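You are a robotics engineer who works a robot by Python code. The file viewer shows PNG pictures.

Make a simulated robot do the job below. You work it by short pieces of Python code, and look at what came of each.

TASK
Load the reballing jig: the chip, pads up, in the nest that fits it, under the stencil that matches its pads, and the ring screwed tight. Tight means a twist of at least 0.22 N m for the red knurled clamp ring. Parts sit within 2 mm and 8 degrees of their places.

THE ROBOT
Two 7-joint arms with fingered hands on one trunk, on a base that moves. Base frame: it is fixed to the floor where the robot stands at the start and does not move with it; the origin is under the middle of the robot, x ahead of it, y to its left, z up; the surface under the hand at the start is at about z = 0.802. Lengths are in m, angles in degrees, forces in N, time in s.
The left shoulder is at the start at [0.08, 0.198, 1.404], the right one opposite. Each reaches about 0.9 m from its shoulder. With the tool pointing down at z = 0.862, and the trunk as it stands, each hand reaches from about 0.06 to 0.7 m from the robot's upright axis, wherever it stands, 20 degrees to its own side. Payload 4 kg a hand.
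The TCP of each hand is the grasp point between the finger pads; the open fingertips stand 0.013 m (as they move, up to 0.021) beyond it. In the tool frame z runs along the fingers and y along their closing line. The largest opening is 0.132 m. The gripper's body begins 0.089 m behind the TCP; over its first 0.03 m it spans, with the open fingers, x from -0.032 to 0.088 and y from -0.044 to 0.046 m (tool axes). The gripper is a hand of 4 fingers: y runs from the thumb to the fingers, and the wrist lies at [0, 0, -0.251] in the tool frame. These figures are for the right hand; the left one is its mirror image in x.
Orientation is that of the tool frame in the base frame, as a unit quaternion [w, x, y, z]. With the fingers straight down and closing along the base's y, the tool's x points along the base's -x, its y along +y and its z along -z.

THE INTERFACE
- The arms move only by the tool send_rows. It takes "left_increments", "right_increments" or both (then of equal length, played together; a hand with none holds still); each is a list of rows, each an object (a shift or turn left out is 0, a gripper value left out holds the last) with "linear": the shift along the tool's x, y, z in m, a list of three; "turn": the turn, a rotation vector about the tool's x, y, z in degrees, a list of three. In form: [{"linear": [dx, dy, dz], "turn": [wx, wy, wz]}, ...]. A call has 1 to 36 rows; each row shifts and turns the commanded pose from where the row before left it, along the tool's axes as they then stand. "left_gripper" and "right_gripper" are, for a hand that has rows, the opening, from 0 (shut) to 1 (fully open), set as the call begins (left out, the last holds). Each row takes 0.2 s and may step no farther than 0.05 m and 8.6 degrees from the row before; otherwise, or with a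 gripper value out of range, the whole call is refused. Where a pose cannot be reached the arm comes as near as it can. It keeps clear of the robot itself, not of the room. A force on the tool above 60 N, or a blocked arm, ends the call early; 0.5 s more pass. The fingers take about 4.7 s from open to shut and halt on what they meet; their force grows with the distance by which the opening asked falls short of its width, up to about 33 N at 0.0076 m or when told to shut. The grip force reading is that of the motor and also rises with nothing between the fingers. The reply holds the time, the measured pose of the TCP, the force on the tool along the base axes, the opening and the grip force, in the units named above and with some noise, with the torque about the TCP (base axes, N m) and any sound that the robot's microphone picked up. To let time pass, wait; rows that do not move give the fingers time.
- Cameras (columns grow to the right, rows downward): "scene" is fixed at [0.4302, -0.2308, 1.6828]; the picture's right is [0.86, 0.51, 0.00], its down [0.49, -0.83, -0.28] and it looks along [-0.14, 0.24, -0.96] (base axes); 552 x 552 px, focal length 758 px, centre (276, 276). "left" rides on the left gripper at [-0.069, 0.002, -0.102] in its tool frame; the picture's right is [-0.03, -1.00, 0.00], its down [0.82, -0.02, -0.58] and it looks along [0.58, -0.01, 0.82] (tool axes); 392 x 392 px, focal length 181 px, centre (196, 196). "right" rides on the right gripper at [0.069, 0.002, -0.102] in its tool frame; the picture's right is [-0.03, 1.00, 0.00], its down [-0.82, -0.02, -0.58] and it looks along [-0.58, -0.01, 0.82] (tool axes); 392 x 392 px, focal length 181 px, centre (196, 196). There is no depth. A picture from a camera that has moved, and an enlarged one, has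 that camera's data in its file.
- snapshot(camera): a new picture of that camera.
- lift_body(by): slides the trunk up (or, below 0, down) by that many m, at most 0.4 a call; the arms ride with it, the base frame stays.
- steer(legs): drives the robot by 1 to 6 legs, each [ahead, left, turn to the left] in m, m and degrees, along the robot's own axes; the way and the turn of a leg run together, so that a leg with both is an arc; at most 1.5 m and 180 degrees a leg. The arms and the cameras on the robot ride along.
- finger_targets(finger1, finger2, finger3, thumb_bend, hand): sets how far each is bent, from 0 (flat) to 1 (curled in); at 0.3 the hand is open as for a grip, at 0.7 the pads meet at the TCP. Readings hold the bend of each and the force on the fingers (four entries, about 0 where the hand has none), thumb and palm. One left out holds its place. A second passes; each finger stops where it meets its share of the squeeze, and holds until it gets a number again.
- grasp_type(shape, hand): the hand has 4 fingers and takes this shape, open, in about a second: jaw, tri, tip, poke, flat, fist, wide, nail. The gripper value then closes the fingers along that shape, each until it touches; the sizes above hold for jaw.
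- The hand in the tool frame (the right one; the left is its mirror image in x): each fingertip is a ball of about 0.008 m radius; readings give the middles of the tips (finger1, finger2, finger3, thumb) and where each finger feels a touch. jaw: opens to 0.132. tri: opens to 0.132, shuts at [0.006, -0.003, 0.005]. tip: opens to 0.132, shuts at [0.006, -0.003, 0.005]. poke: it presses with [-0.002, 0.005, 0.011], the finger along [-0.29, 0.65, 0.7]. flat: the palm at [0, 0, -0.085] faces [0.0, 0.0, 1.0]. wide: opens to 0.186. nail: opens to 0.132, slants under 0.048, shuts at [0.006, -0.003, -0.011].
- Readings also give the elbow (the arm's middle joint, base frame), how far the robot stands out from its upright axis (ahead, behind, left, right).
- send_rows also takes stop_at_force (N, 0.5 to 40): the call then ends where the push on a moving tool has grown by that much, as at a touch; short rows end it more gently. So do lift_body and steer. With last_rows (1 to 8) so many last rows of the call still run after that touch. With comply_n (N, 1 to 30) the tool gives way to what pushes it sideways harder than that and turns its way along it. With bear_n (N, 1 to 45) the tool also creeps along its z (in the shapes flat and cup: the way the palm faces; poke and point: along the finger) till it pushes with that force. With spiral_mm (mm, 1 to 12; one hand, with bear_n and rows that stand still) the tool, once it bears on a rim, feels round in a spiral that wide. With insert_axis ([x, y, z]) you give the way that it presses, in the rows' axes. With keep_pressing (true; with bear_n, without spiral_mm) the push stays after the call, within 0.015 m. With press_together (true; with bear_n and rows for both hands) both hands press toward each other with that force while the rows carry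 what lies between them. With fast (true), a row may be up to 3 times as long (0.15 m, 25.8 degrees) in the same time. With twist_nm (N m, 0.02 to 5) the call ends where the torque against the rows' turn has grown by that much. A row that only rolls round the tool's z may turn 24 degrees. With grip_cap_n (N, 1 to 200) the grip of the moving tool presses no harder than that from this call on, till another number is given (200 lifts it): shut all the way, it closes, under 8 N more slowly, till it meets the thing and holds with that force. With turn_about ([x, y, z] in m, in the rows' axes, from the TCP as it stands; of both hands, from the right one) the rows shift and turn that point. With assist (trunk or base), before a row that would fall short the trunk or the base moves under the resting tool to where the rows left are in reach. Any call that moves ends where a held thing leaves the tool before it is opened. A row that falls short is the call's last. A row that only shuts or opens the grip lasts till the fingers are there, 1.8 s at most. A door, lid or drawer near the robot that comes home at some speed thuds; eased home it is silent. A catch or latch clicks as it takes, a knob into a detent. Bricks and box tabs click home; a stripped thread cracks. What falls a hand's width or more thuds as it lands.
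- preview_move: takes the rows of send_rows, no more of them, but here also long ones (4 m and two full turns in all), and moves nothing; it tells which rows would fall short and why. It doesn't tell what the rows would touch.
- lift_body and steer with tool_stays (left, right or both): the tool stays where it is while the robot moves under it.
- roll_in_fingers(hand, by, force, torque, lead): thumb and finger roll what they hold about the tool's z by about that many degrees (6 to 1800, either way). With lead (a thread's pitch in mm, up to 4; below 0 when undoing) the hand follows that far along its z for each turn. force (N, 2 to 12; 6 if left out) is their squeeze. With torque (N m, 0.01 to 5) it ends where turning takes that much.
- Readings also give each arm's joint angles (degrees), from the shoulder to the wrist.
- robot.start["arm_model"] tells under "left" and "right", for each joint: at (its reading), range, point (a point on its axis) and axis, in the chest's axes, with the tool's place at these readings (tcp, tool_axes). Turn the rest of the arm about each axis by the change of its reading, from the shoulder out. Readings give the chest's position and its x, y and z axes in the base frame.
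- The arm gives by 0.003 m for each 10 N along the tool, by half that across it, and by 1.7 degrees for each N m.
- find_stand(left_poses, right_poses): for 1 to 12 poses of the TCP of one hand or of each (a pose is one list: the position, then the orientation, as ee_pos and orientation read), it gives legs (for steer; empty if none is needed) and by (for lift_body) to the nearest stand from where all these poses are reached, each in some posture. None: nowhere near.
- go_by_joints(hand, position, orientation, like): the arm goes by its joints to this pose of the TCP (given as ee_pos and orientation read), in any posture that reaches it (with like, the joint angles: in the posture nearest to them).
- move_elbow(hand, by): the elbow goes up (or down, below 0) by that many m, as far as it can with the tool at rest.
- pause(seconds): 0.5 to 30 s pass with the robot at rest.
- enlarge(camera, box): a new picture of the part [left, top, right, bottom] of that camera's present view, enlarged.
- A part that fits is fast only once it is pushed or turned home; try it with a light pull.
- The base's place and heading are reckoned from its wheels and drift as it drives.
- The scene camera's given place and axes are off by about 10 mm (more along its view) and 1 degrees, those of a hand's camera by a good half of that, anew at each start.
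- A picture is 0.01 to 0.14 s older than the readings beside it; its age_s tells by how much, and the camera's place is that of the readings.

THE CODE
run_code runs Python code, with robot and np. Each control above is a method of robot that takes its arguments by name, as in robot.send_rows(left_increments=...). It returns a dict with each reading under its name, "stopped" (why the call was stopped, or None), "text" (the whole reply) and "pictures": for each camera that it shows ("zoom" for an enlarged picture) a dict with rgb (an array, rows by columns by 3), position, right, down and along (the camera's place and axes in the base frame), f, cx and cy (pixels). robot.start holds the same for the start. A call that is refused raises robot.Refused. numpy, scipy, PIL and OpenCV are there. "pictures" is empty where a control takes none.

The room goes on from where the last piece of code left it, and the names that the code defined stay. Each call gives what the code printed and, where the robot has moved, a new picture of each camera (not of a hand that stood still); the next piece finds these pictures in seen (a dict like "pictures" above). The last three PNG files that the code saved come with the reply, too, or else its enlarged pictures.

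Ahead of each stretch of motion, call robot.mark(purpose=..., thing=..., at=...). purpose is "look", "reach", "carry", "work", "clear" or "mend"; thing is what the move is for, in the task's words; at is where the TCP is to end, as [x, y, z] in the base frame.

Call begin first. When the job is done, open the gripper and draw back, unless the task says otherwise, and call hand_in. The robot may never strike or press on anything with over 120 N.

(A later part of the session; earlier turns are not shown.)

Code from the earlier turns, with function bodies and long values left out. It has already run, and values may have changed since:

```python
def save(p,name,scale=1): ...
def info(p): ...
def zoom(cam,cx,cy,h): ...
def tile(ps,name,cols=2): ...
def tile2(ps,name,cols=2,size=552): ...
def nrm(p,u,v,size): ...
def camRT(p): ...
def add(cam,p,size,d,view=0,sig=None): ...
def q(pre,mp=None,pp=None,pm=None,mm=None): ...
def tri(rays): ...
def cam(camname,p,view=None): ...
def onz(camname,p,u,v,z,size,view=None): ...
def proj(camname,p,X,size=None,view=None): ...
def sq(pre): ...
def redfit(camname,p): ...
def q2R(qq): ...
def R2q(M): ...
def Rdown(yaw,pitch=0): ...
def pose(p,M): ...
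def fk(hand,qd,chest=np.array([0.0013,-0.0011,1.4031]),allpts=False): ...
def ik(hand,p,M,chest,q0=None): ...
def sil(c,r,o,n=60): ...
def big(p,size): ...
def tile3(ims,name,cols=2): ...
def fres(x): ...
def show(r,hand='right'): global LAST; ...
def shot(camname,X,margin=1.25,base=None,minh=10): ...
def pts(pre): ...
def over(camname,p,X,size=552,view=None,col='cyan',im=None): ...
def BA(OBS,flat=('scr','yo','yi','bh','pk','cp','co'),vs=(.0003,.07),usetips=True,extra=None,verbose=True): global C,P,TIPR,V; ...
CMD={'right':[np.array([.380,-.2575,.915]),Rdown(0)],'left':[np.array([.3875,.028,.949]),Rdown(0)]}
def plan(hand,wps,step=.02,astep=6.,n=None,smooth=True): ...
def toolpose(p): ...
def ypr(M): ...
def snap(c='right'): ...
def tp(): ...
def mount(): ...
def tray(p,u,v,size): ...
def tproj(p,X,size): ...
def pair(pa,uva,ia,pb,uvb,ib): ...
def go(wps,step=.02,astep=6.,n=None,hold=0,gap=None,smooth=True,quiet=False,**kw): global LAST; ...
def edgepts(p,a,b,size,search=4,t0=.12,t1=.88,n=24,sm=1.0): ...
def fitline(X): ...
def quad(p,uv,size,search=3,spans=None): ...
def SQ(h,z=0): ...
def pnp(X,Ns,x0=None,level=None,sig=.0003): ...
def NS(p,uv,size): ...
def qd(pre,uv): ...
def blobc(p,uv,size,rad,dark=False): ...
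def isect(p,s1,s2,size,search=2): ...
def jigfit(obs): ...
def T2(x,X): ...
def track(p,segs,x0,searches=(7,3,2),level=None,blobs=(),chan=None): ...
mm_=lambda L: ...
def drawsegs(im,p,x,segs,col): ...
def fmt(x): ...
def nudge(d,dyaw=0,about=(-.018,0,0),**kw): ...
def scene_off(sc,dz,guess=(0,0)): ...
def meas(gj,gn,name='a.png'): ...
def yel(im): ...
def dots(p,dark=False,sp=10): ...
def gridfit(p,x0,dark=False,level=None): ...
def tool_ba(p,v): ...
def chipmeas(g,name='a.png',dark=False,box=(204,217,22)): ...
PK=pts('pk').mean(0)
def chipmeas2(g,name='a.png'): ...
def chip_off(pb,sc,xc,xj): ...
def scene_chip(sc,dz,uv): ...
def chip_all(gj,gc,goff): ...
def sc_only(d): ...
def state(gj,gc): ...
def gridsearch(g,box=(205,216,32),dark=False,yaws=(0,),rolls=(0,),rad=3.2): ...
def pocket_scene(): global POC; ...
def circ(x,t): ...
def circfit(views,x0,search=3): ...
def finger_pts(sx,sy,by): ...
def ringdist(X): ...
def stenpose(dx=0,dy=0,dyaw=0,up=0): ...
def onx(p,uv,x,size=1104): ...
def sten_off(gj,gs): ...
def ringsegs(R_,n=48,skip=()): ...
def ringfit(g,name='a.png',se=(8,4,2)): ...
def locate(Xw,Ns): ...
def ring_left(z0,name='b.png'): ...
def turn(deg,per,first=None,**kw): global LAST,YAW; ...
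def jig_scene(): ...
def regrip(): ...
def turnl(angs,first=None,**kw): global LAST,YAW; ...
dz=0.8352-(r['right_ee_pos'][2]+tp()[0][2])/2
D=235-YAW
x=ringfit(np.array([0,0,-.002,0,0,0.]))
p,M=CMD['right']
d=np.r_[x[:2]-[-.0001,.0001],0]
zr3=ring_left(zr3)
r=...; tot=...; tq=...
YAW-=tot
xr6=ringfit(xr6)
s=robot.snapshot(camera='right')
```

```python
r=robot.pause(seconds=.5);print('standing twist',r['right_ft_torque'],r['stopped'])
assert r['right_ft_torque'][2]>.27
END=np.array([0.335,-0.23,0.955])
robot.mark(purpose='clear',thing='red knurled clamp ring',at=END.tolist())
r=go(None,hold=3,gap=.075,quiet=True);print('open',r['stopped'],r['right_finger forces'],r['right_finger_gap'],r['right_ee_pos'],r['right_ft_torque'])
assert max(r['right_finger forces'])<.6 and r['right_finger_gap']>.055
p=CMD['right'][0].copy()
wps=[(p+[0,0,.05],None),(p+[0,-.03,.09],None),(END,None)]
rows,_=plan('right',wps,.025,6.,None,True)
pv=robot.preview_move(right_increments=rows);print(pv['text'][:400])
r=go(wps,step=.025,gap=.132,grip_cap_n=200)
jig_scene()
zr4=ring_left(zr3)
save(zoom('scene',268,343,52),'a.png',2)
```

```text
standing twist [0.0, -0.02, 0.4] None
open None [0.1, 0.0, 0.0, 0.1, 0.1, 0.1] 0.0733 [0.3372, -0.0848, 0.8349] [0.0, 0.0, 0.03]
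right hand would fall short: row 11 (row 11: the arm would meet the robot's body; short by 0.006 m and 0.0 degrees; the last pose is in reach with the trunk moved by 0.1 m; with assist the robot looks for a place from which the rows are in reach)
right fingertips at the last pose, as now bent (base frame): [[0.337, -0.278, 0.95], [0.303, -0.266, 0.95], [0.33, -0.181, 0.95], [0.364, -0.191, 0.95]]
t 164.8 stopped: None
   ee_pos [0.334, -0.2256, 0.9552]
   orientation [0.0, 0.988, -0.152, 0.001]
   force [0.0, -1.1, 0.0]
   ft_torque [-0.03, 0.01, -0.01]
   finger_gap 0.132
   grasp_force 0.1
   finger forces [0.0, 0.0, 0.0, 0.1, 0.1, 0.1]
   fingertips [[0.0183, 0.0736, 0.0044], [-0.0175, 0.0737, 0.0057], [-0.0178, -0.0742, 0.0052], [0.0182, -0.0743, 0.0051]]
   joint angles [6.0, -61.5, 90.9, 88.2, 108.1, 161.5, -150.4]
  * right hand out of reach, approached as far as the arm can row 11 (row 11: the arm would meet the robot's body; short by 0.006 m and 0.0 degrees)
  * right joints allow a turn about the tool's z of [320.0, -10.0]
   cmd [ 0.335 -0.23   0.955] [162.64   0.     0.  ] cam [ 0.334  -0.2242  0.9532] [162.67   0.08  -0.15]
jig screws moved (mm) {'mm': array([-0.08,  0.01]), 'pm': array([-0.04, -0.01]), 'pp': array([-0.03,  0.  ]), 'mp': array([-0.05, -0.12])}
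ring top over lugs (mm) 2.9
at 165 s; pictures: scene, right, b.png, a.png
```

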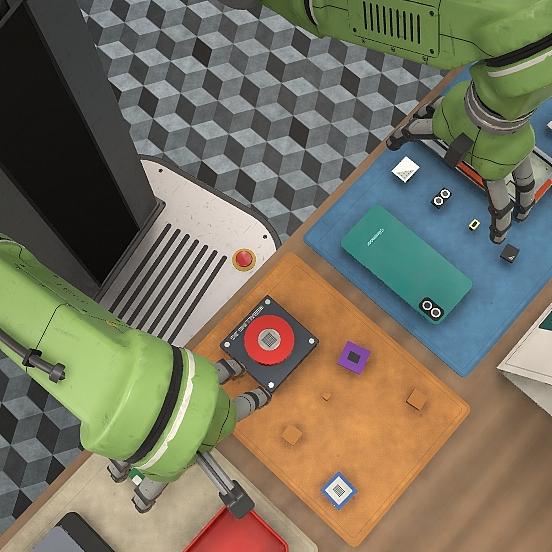

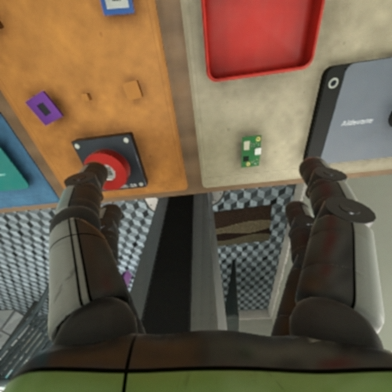

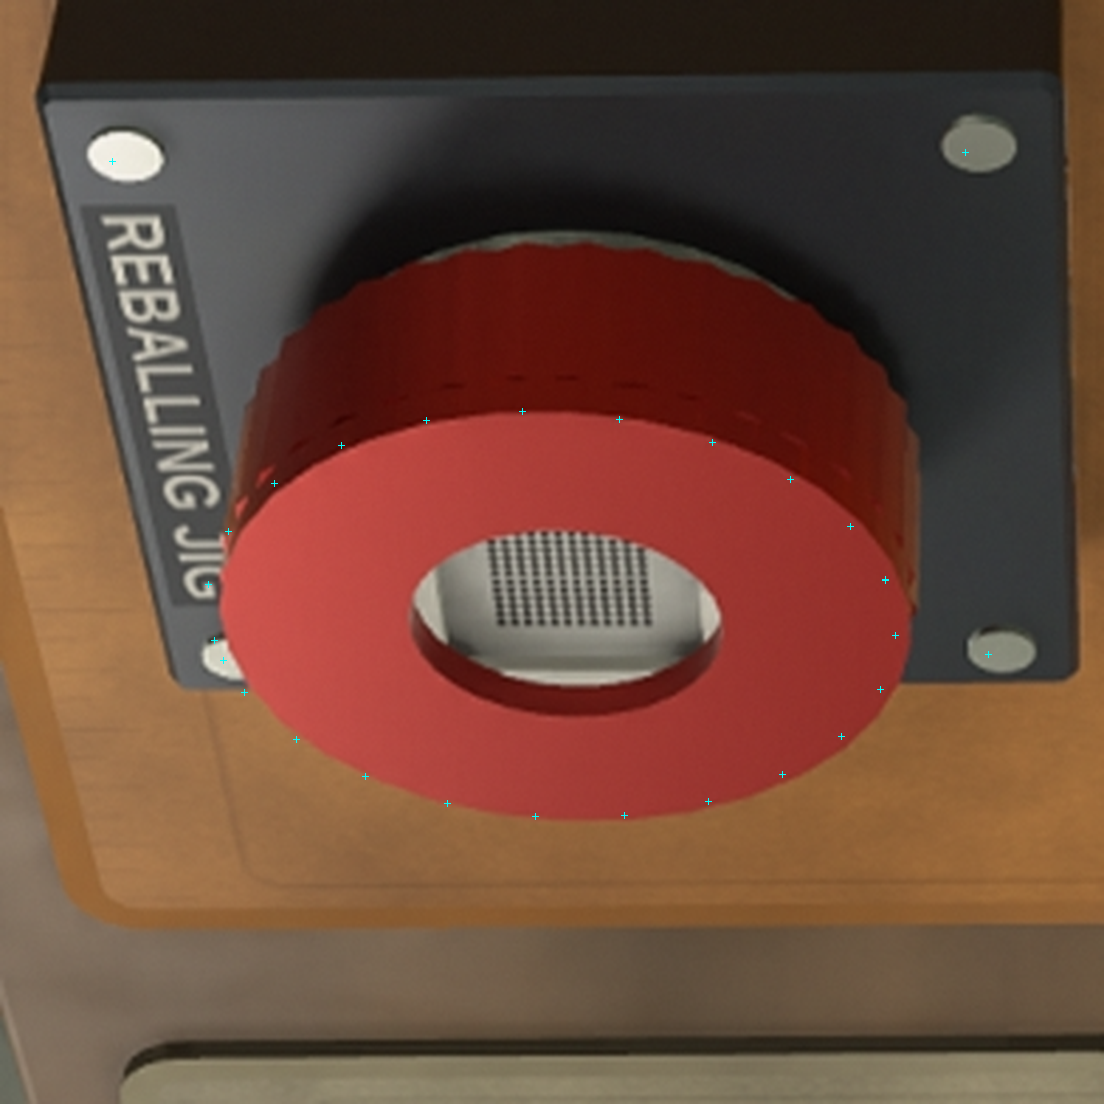

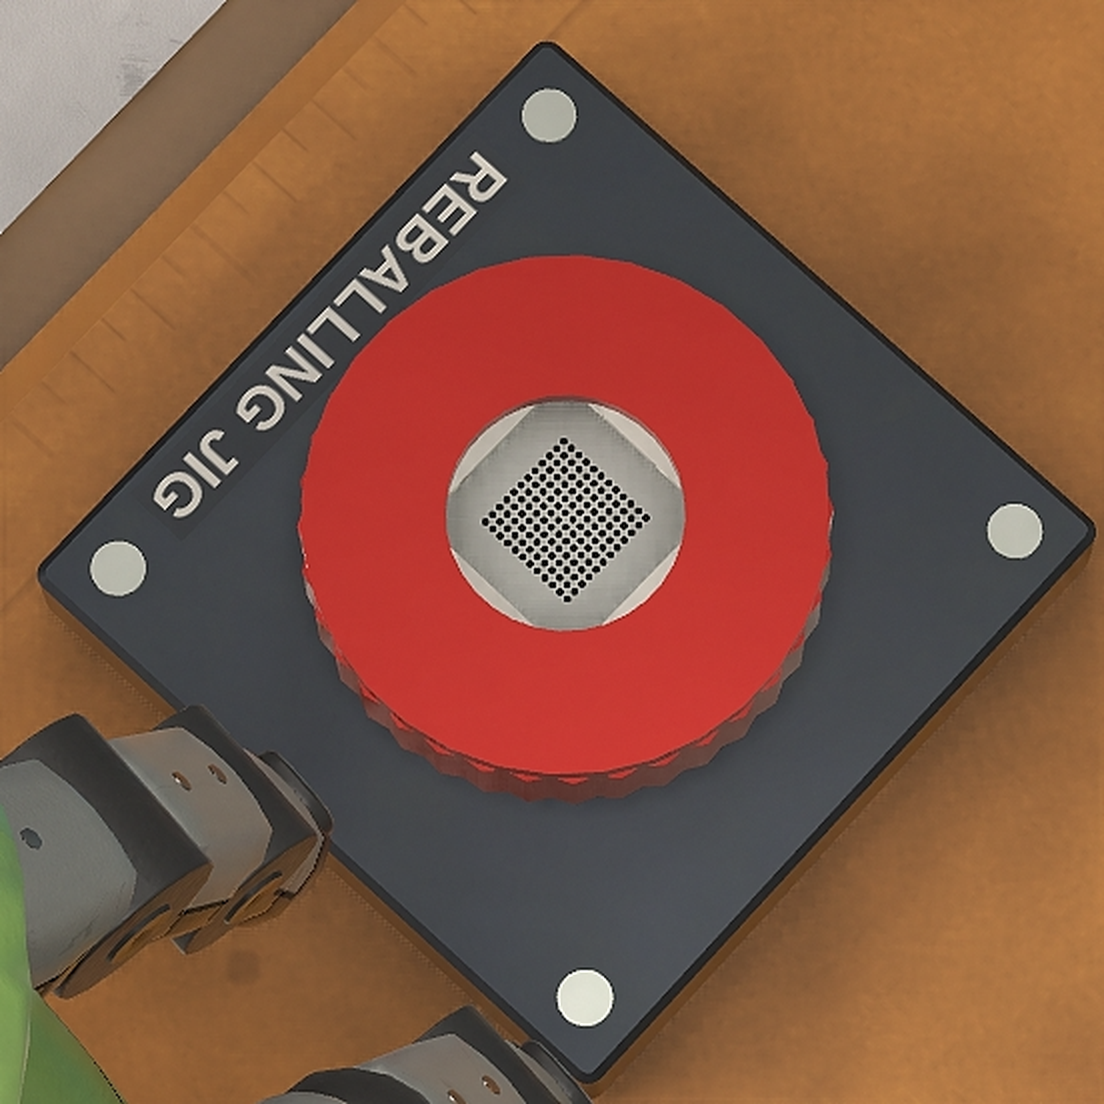

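```python
from PIL import Image
a=np.asarray(robot.start['pictures']['scene']['rgb']);b=np.asarray(robot.snapshot(camera='scene')['pictures']['scene']['rgb'])
d=np.clip(np.abs(a.astype(int)-b.astype(int))*3,0,255).astype(np.uint8)
Image.fromarray(np.hstack([a,b,d]).astype(np.uint8)).save('c.png')
```

```text
at 165 s; pictures: c.png
```

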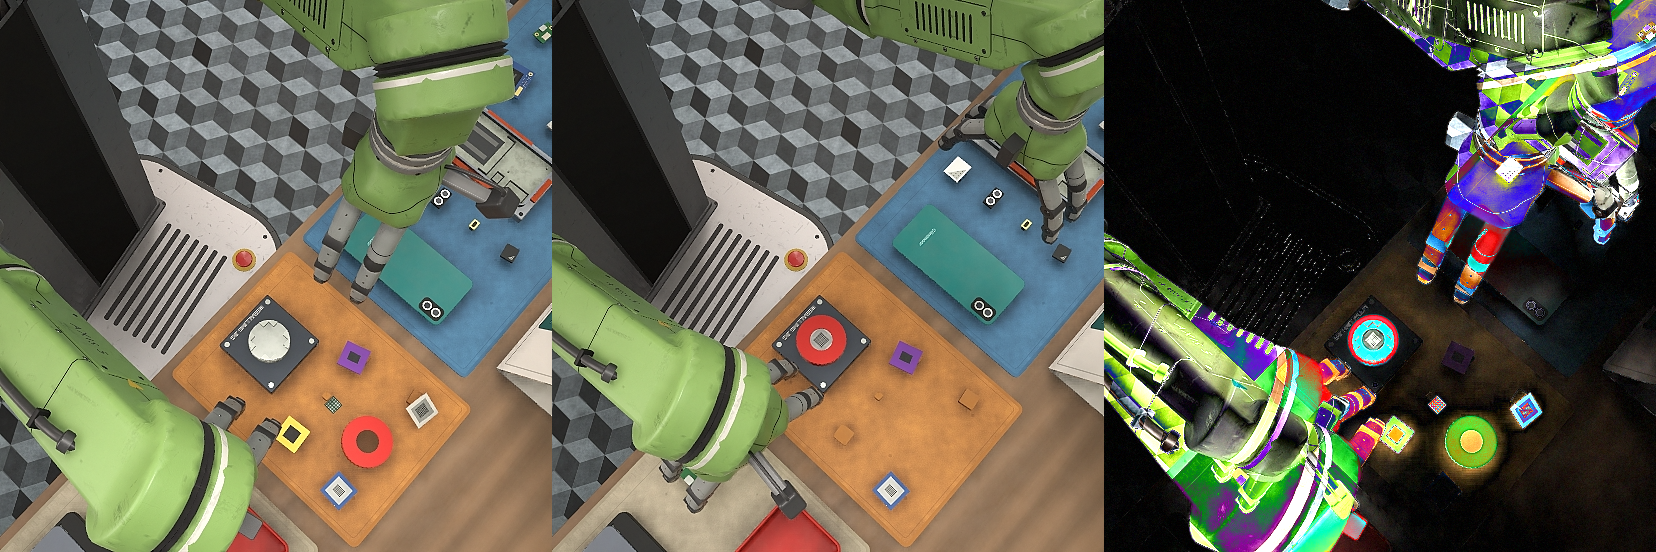

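Request:
hand_in()

```text
Handed in.
```

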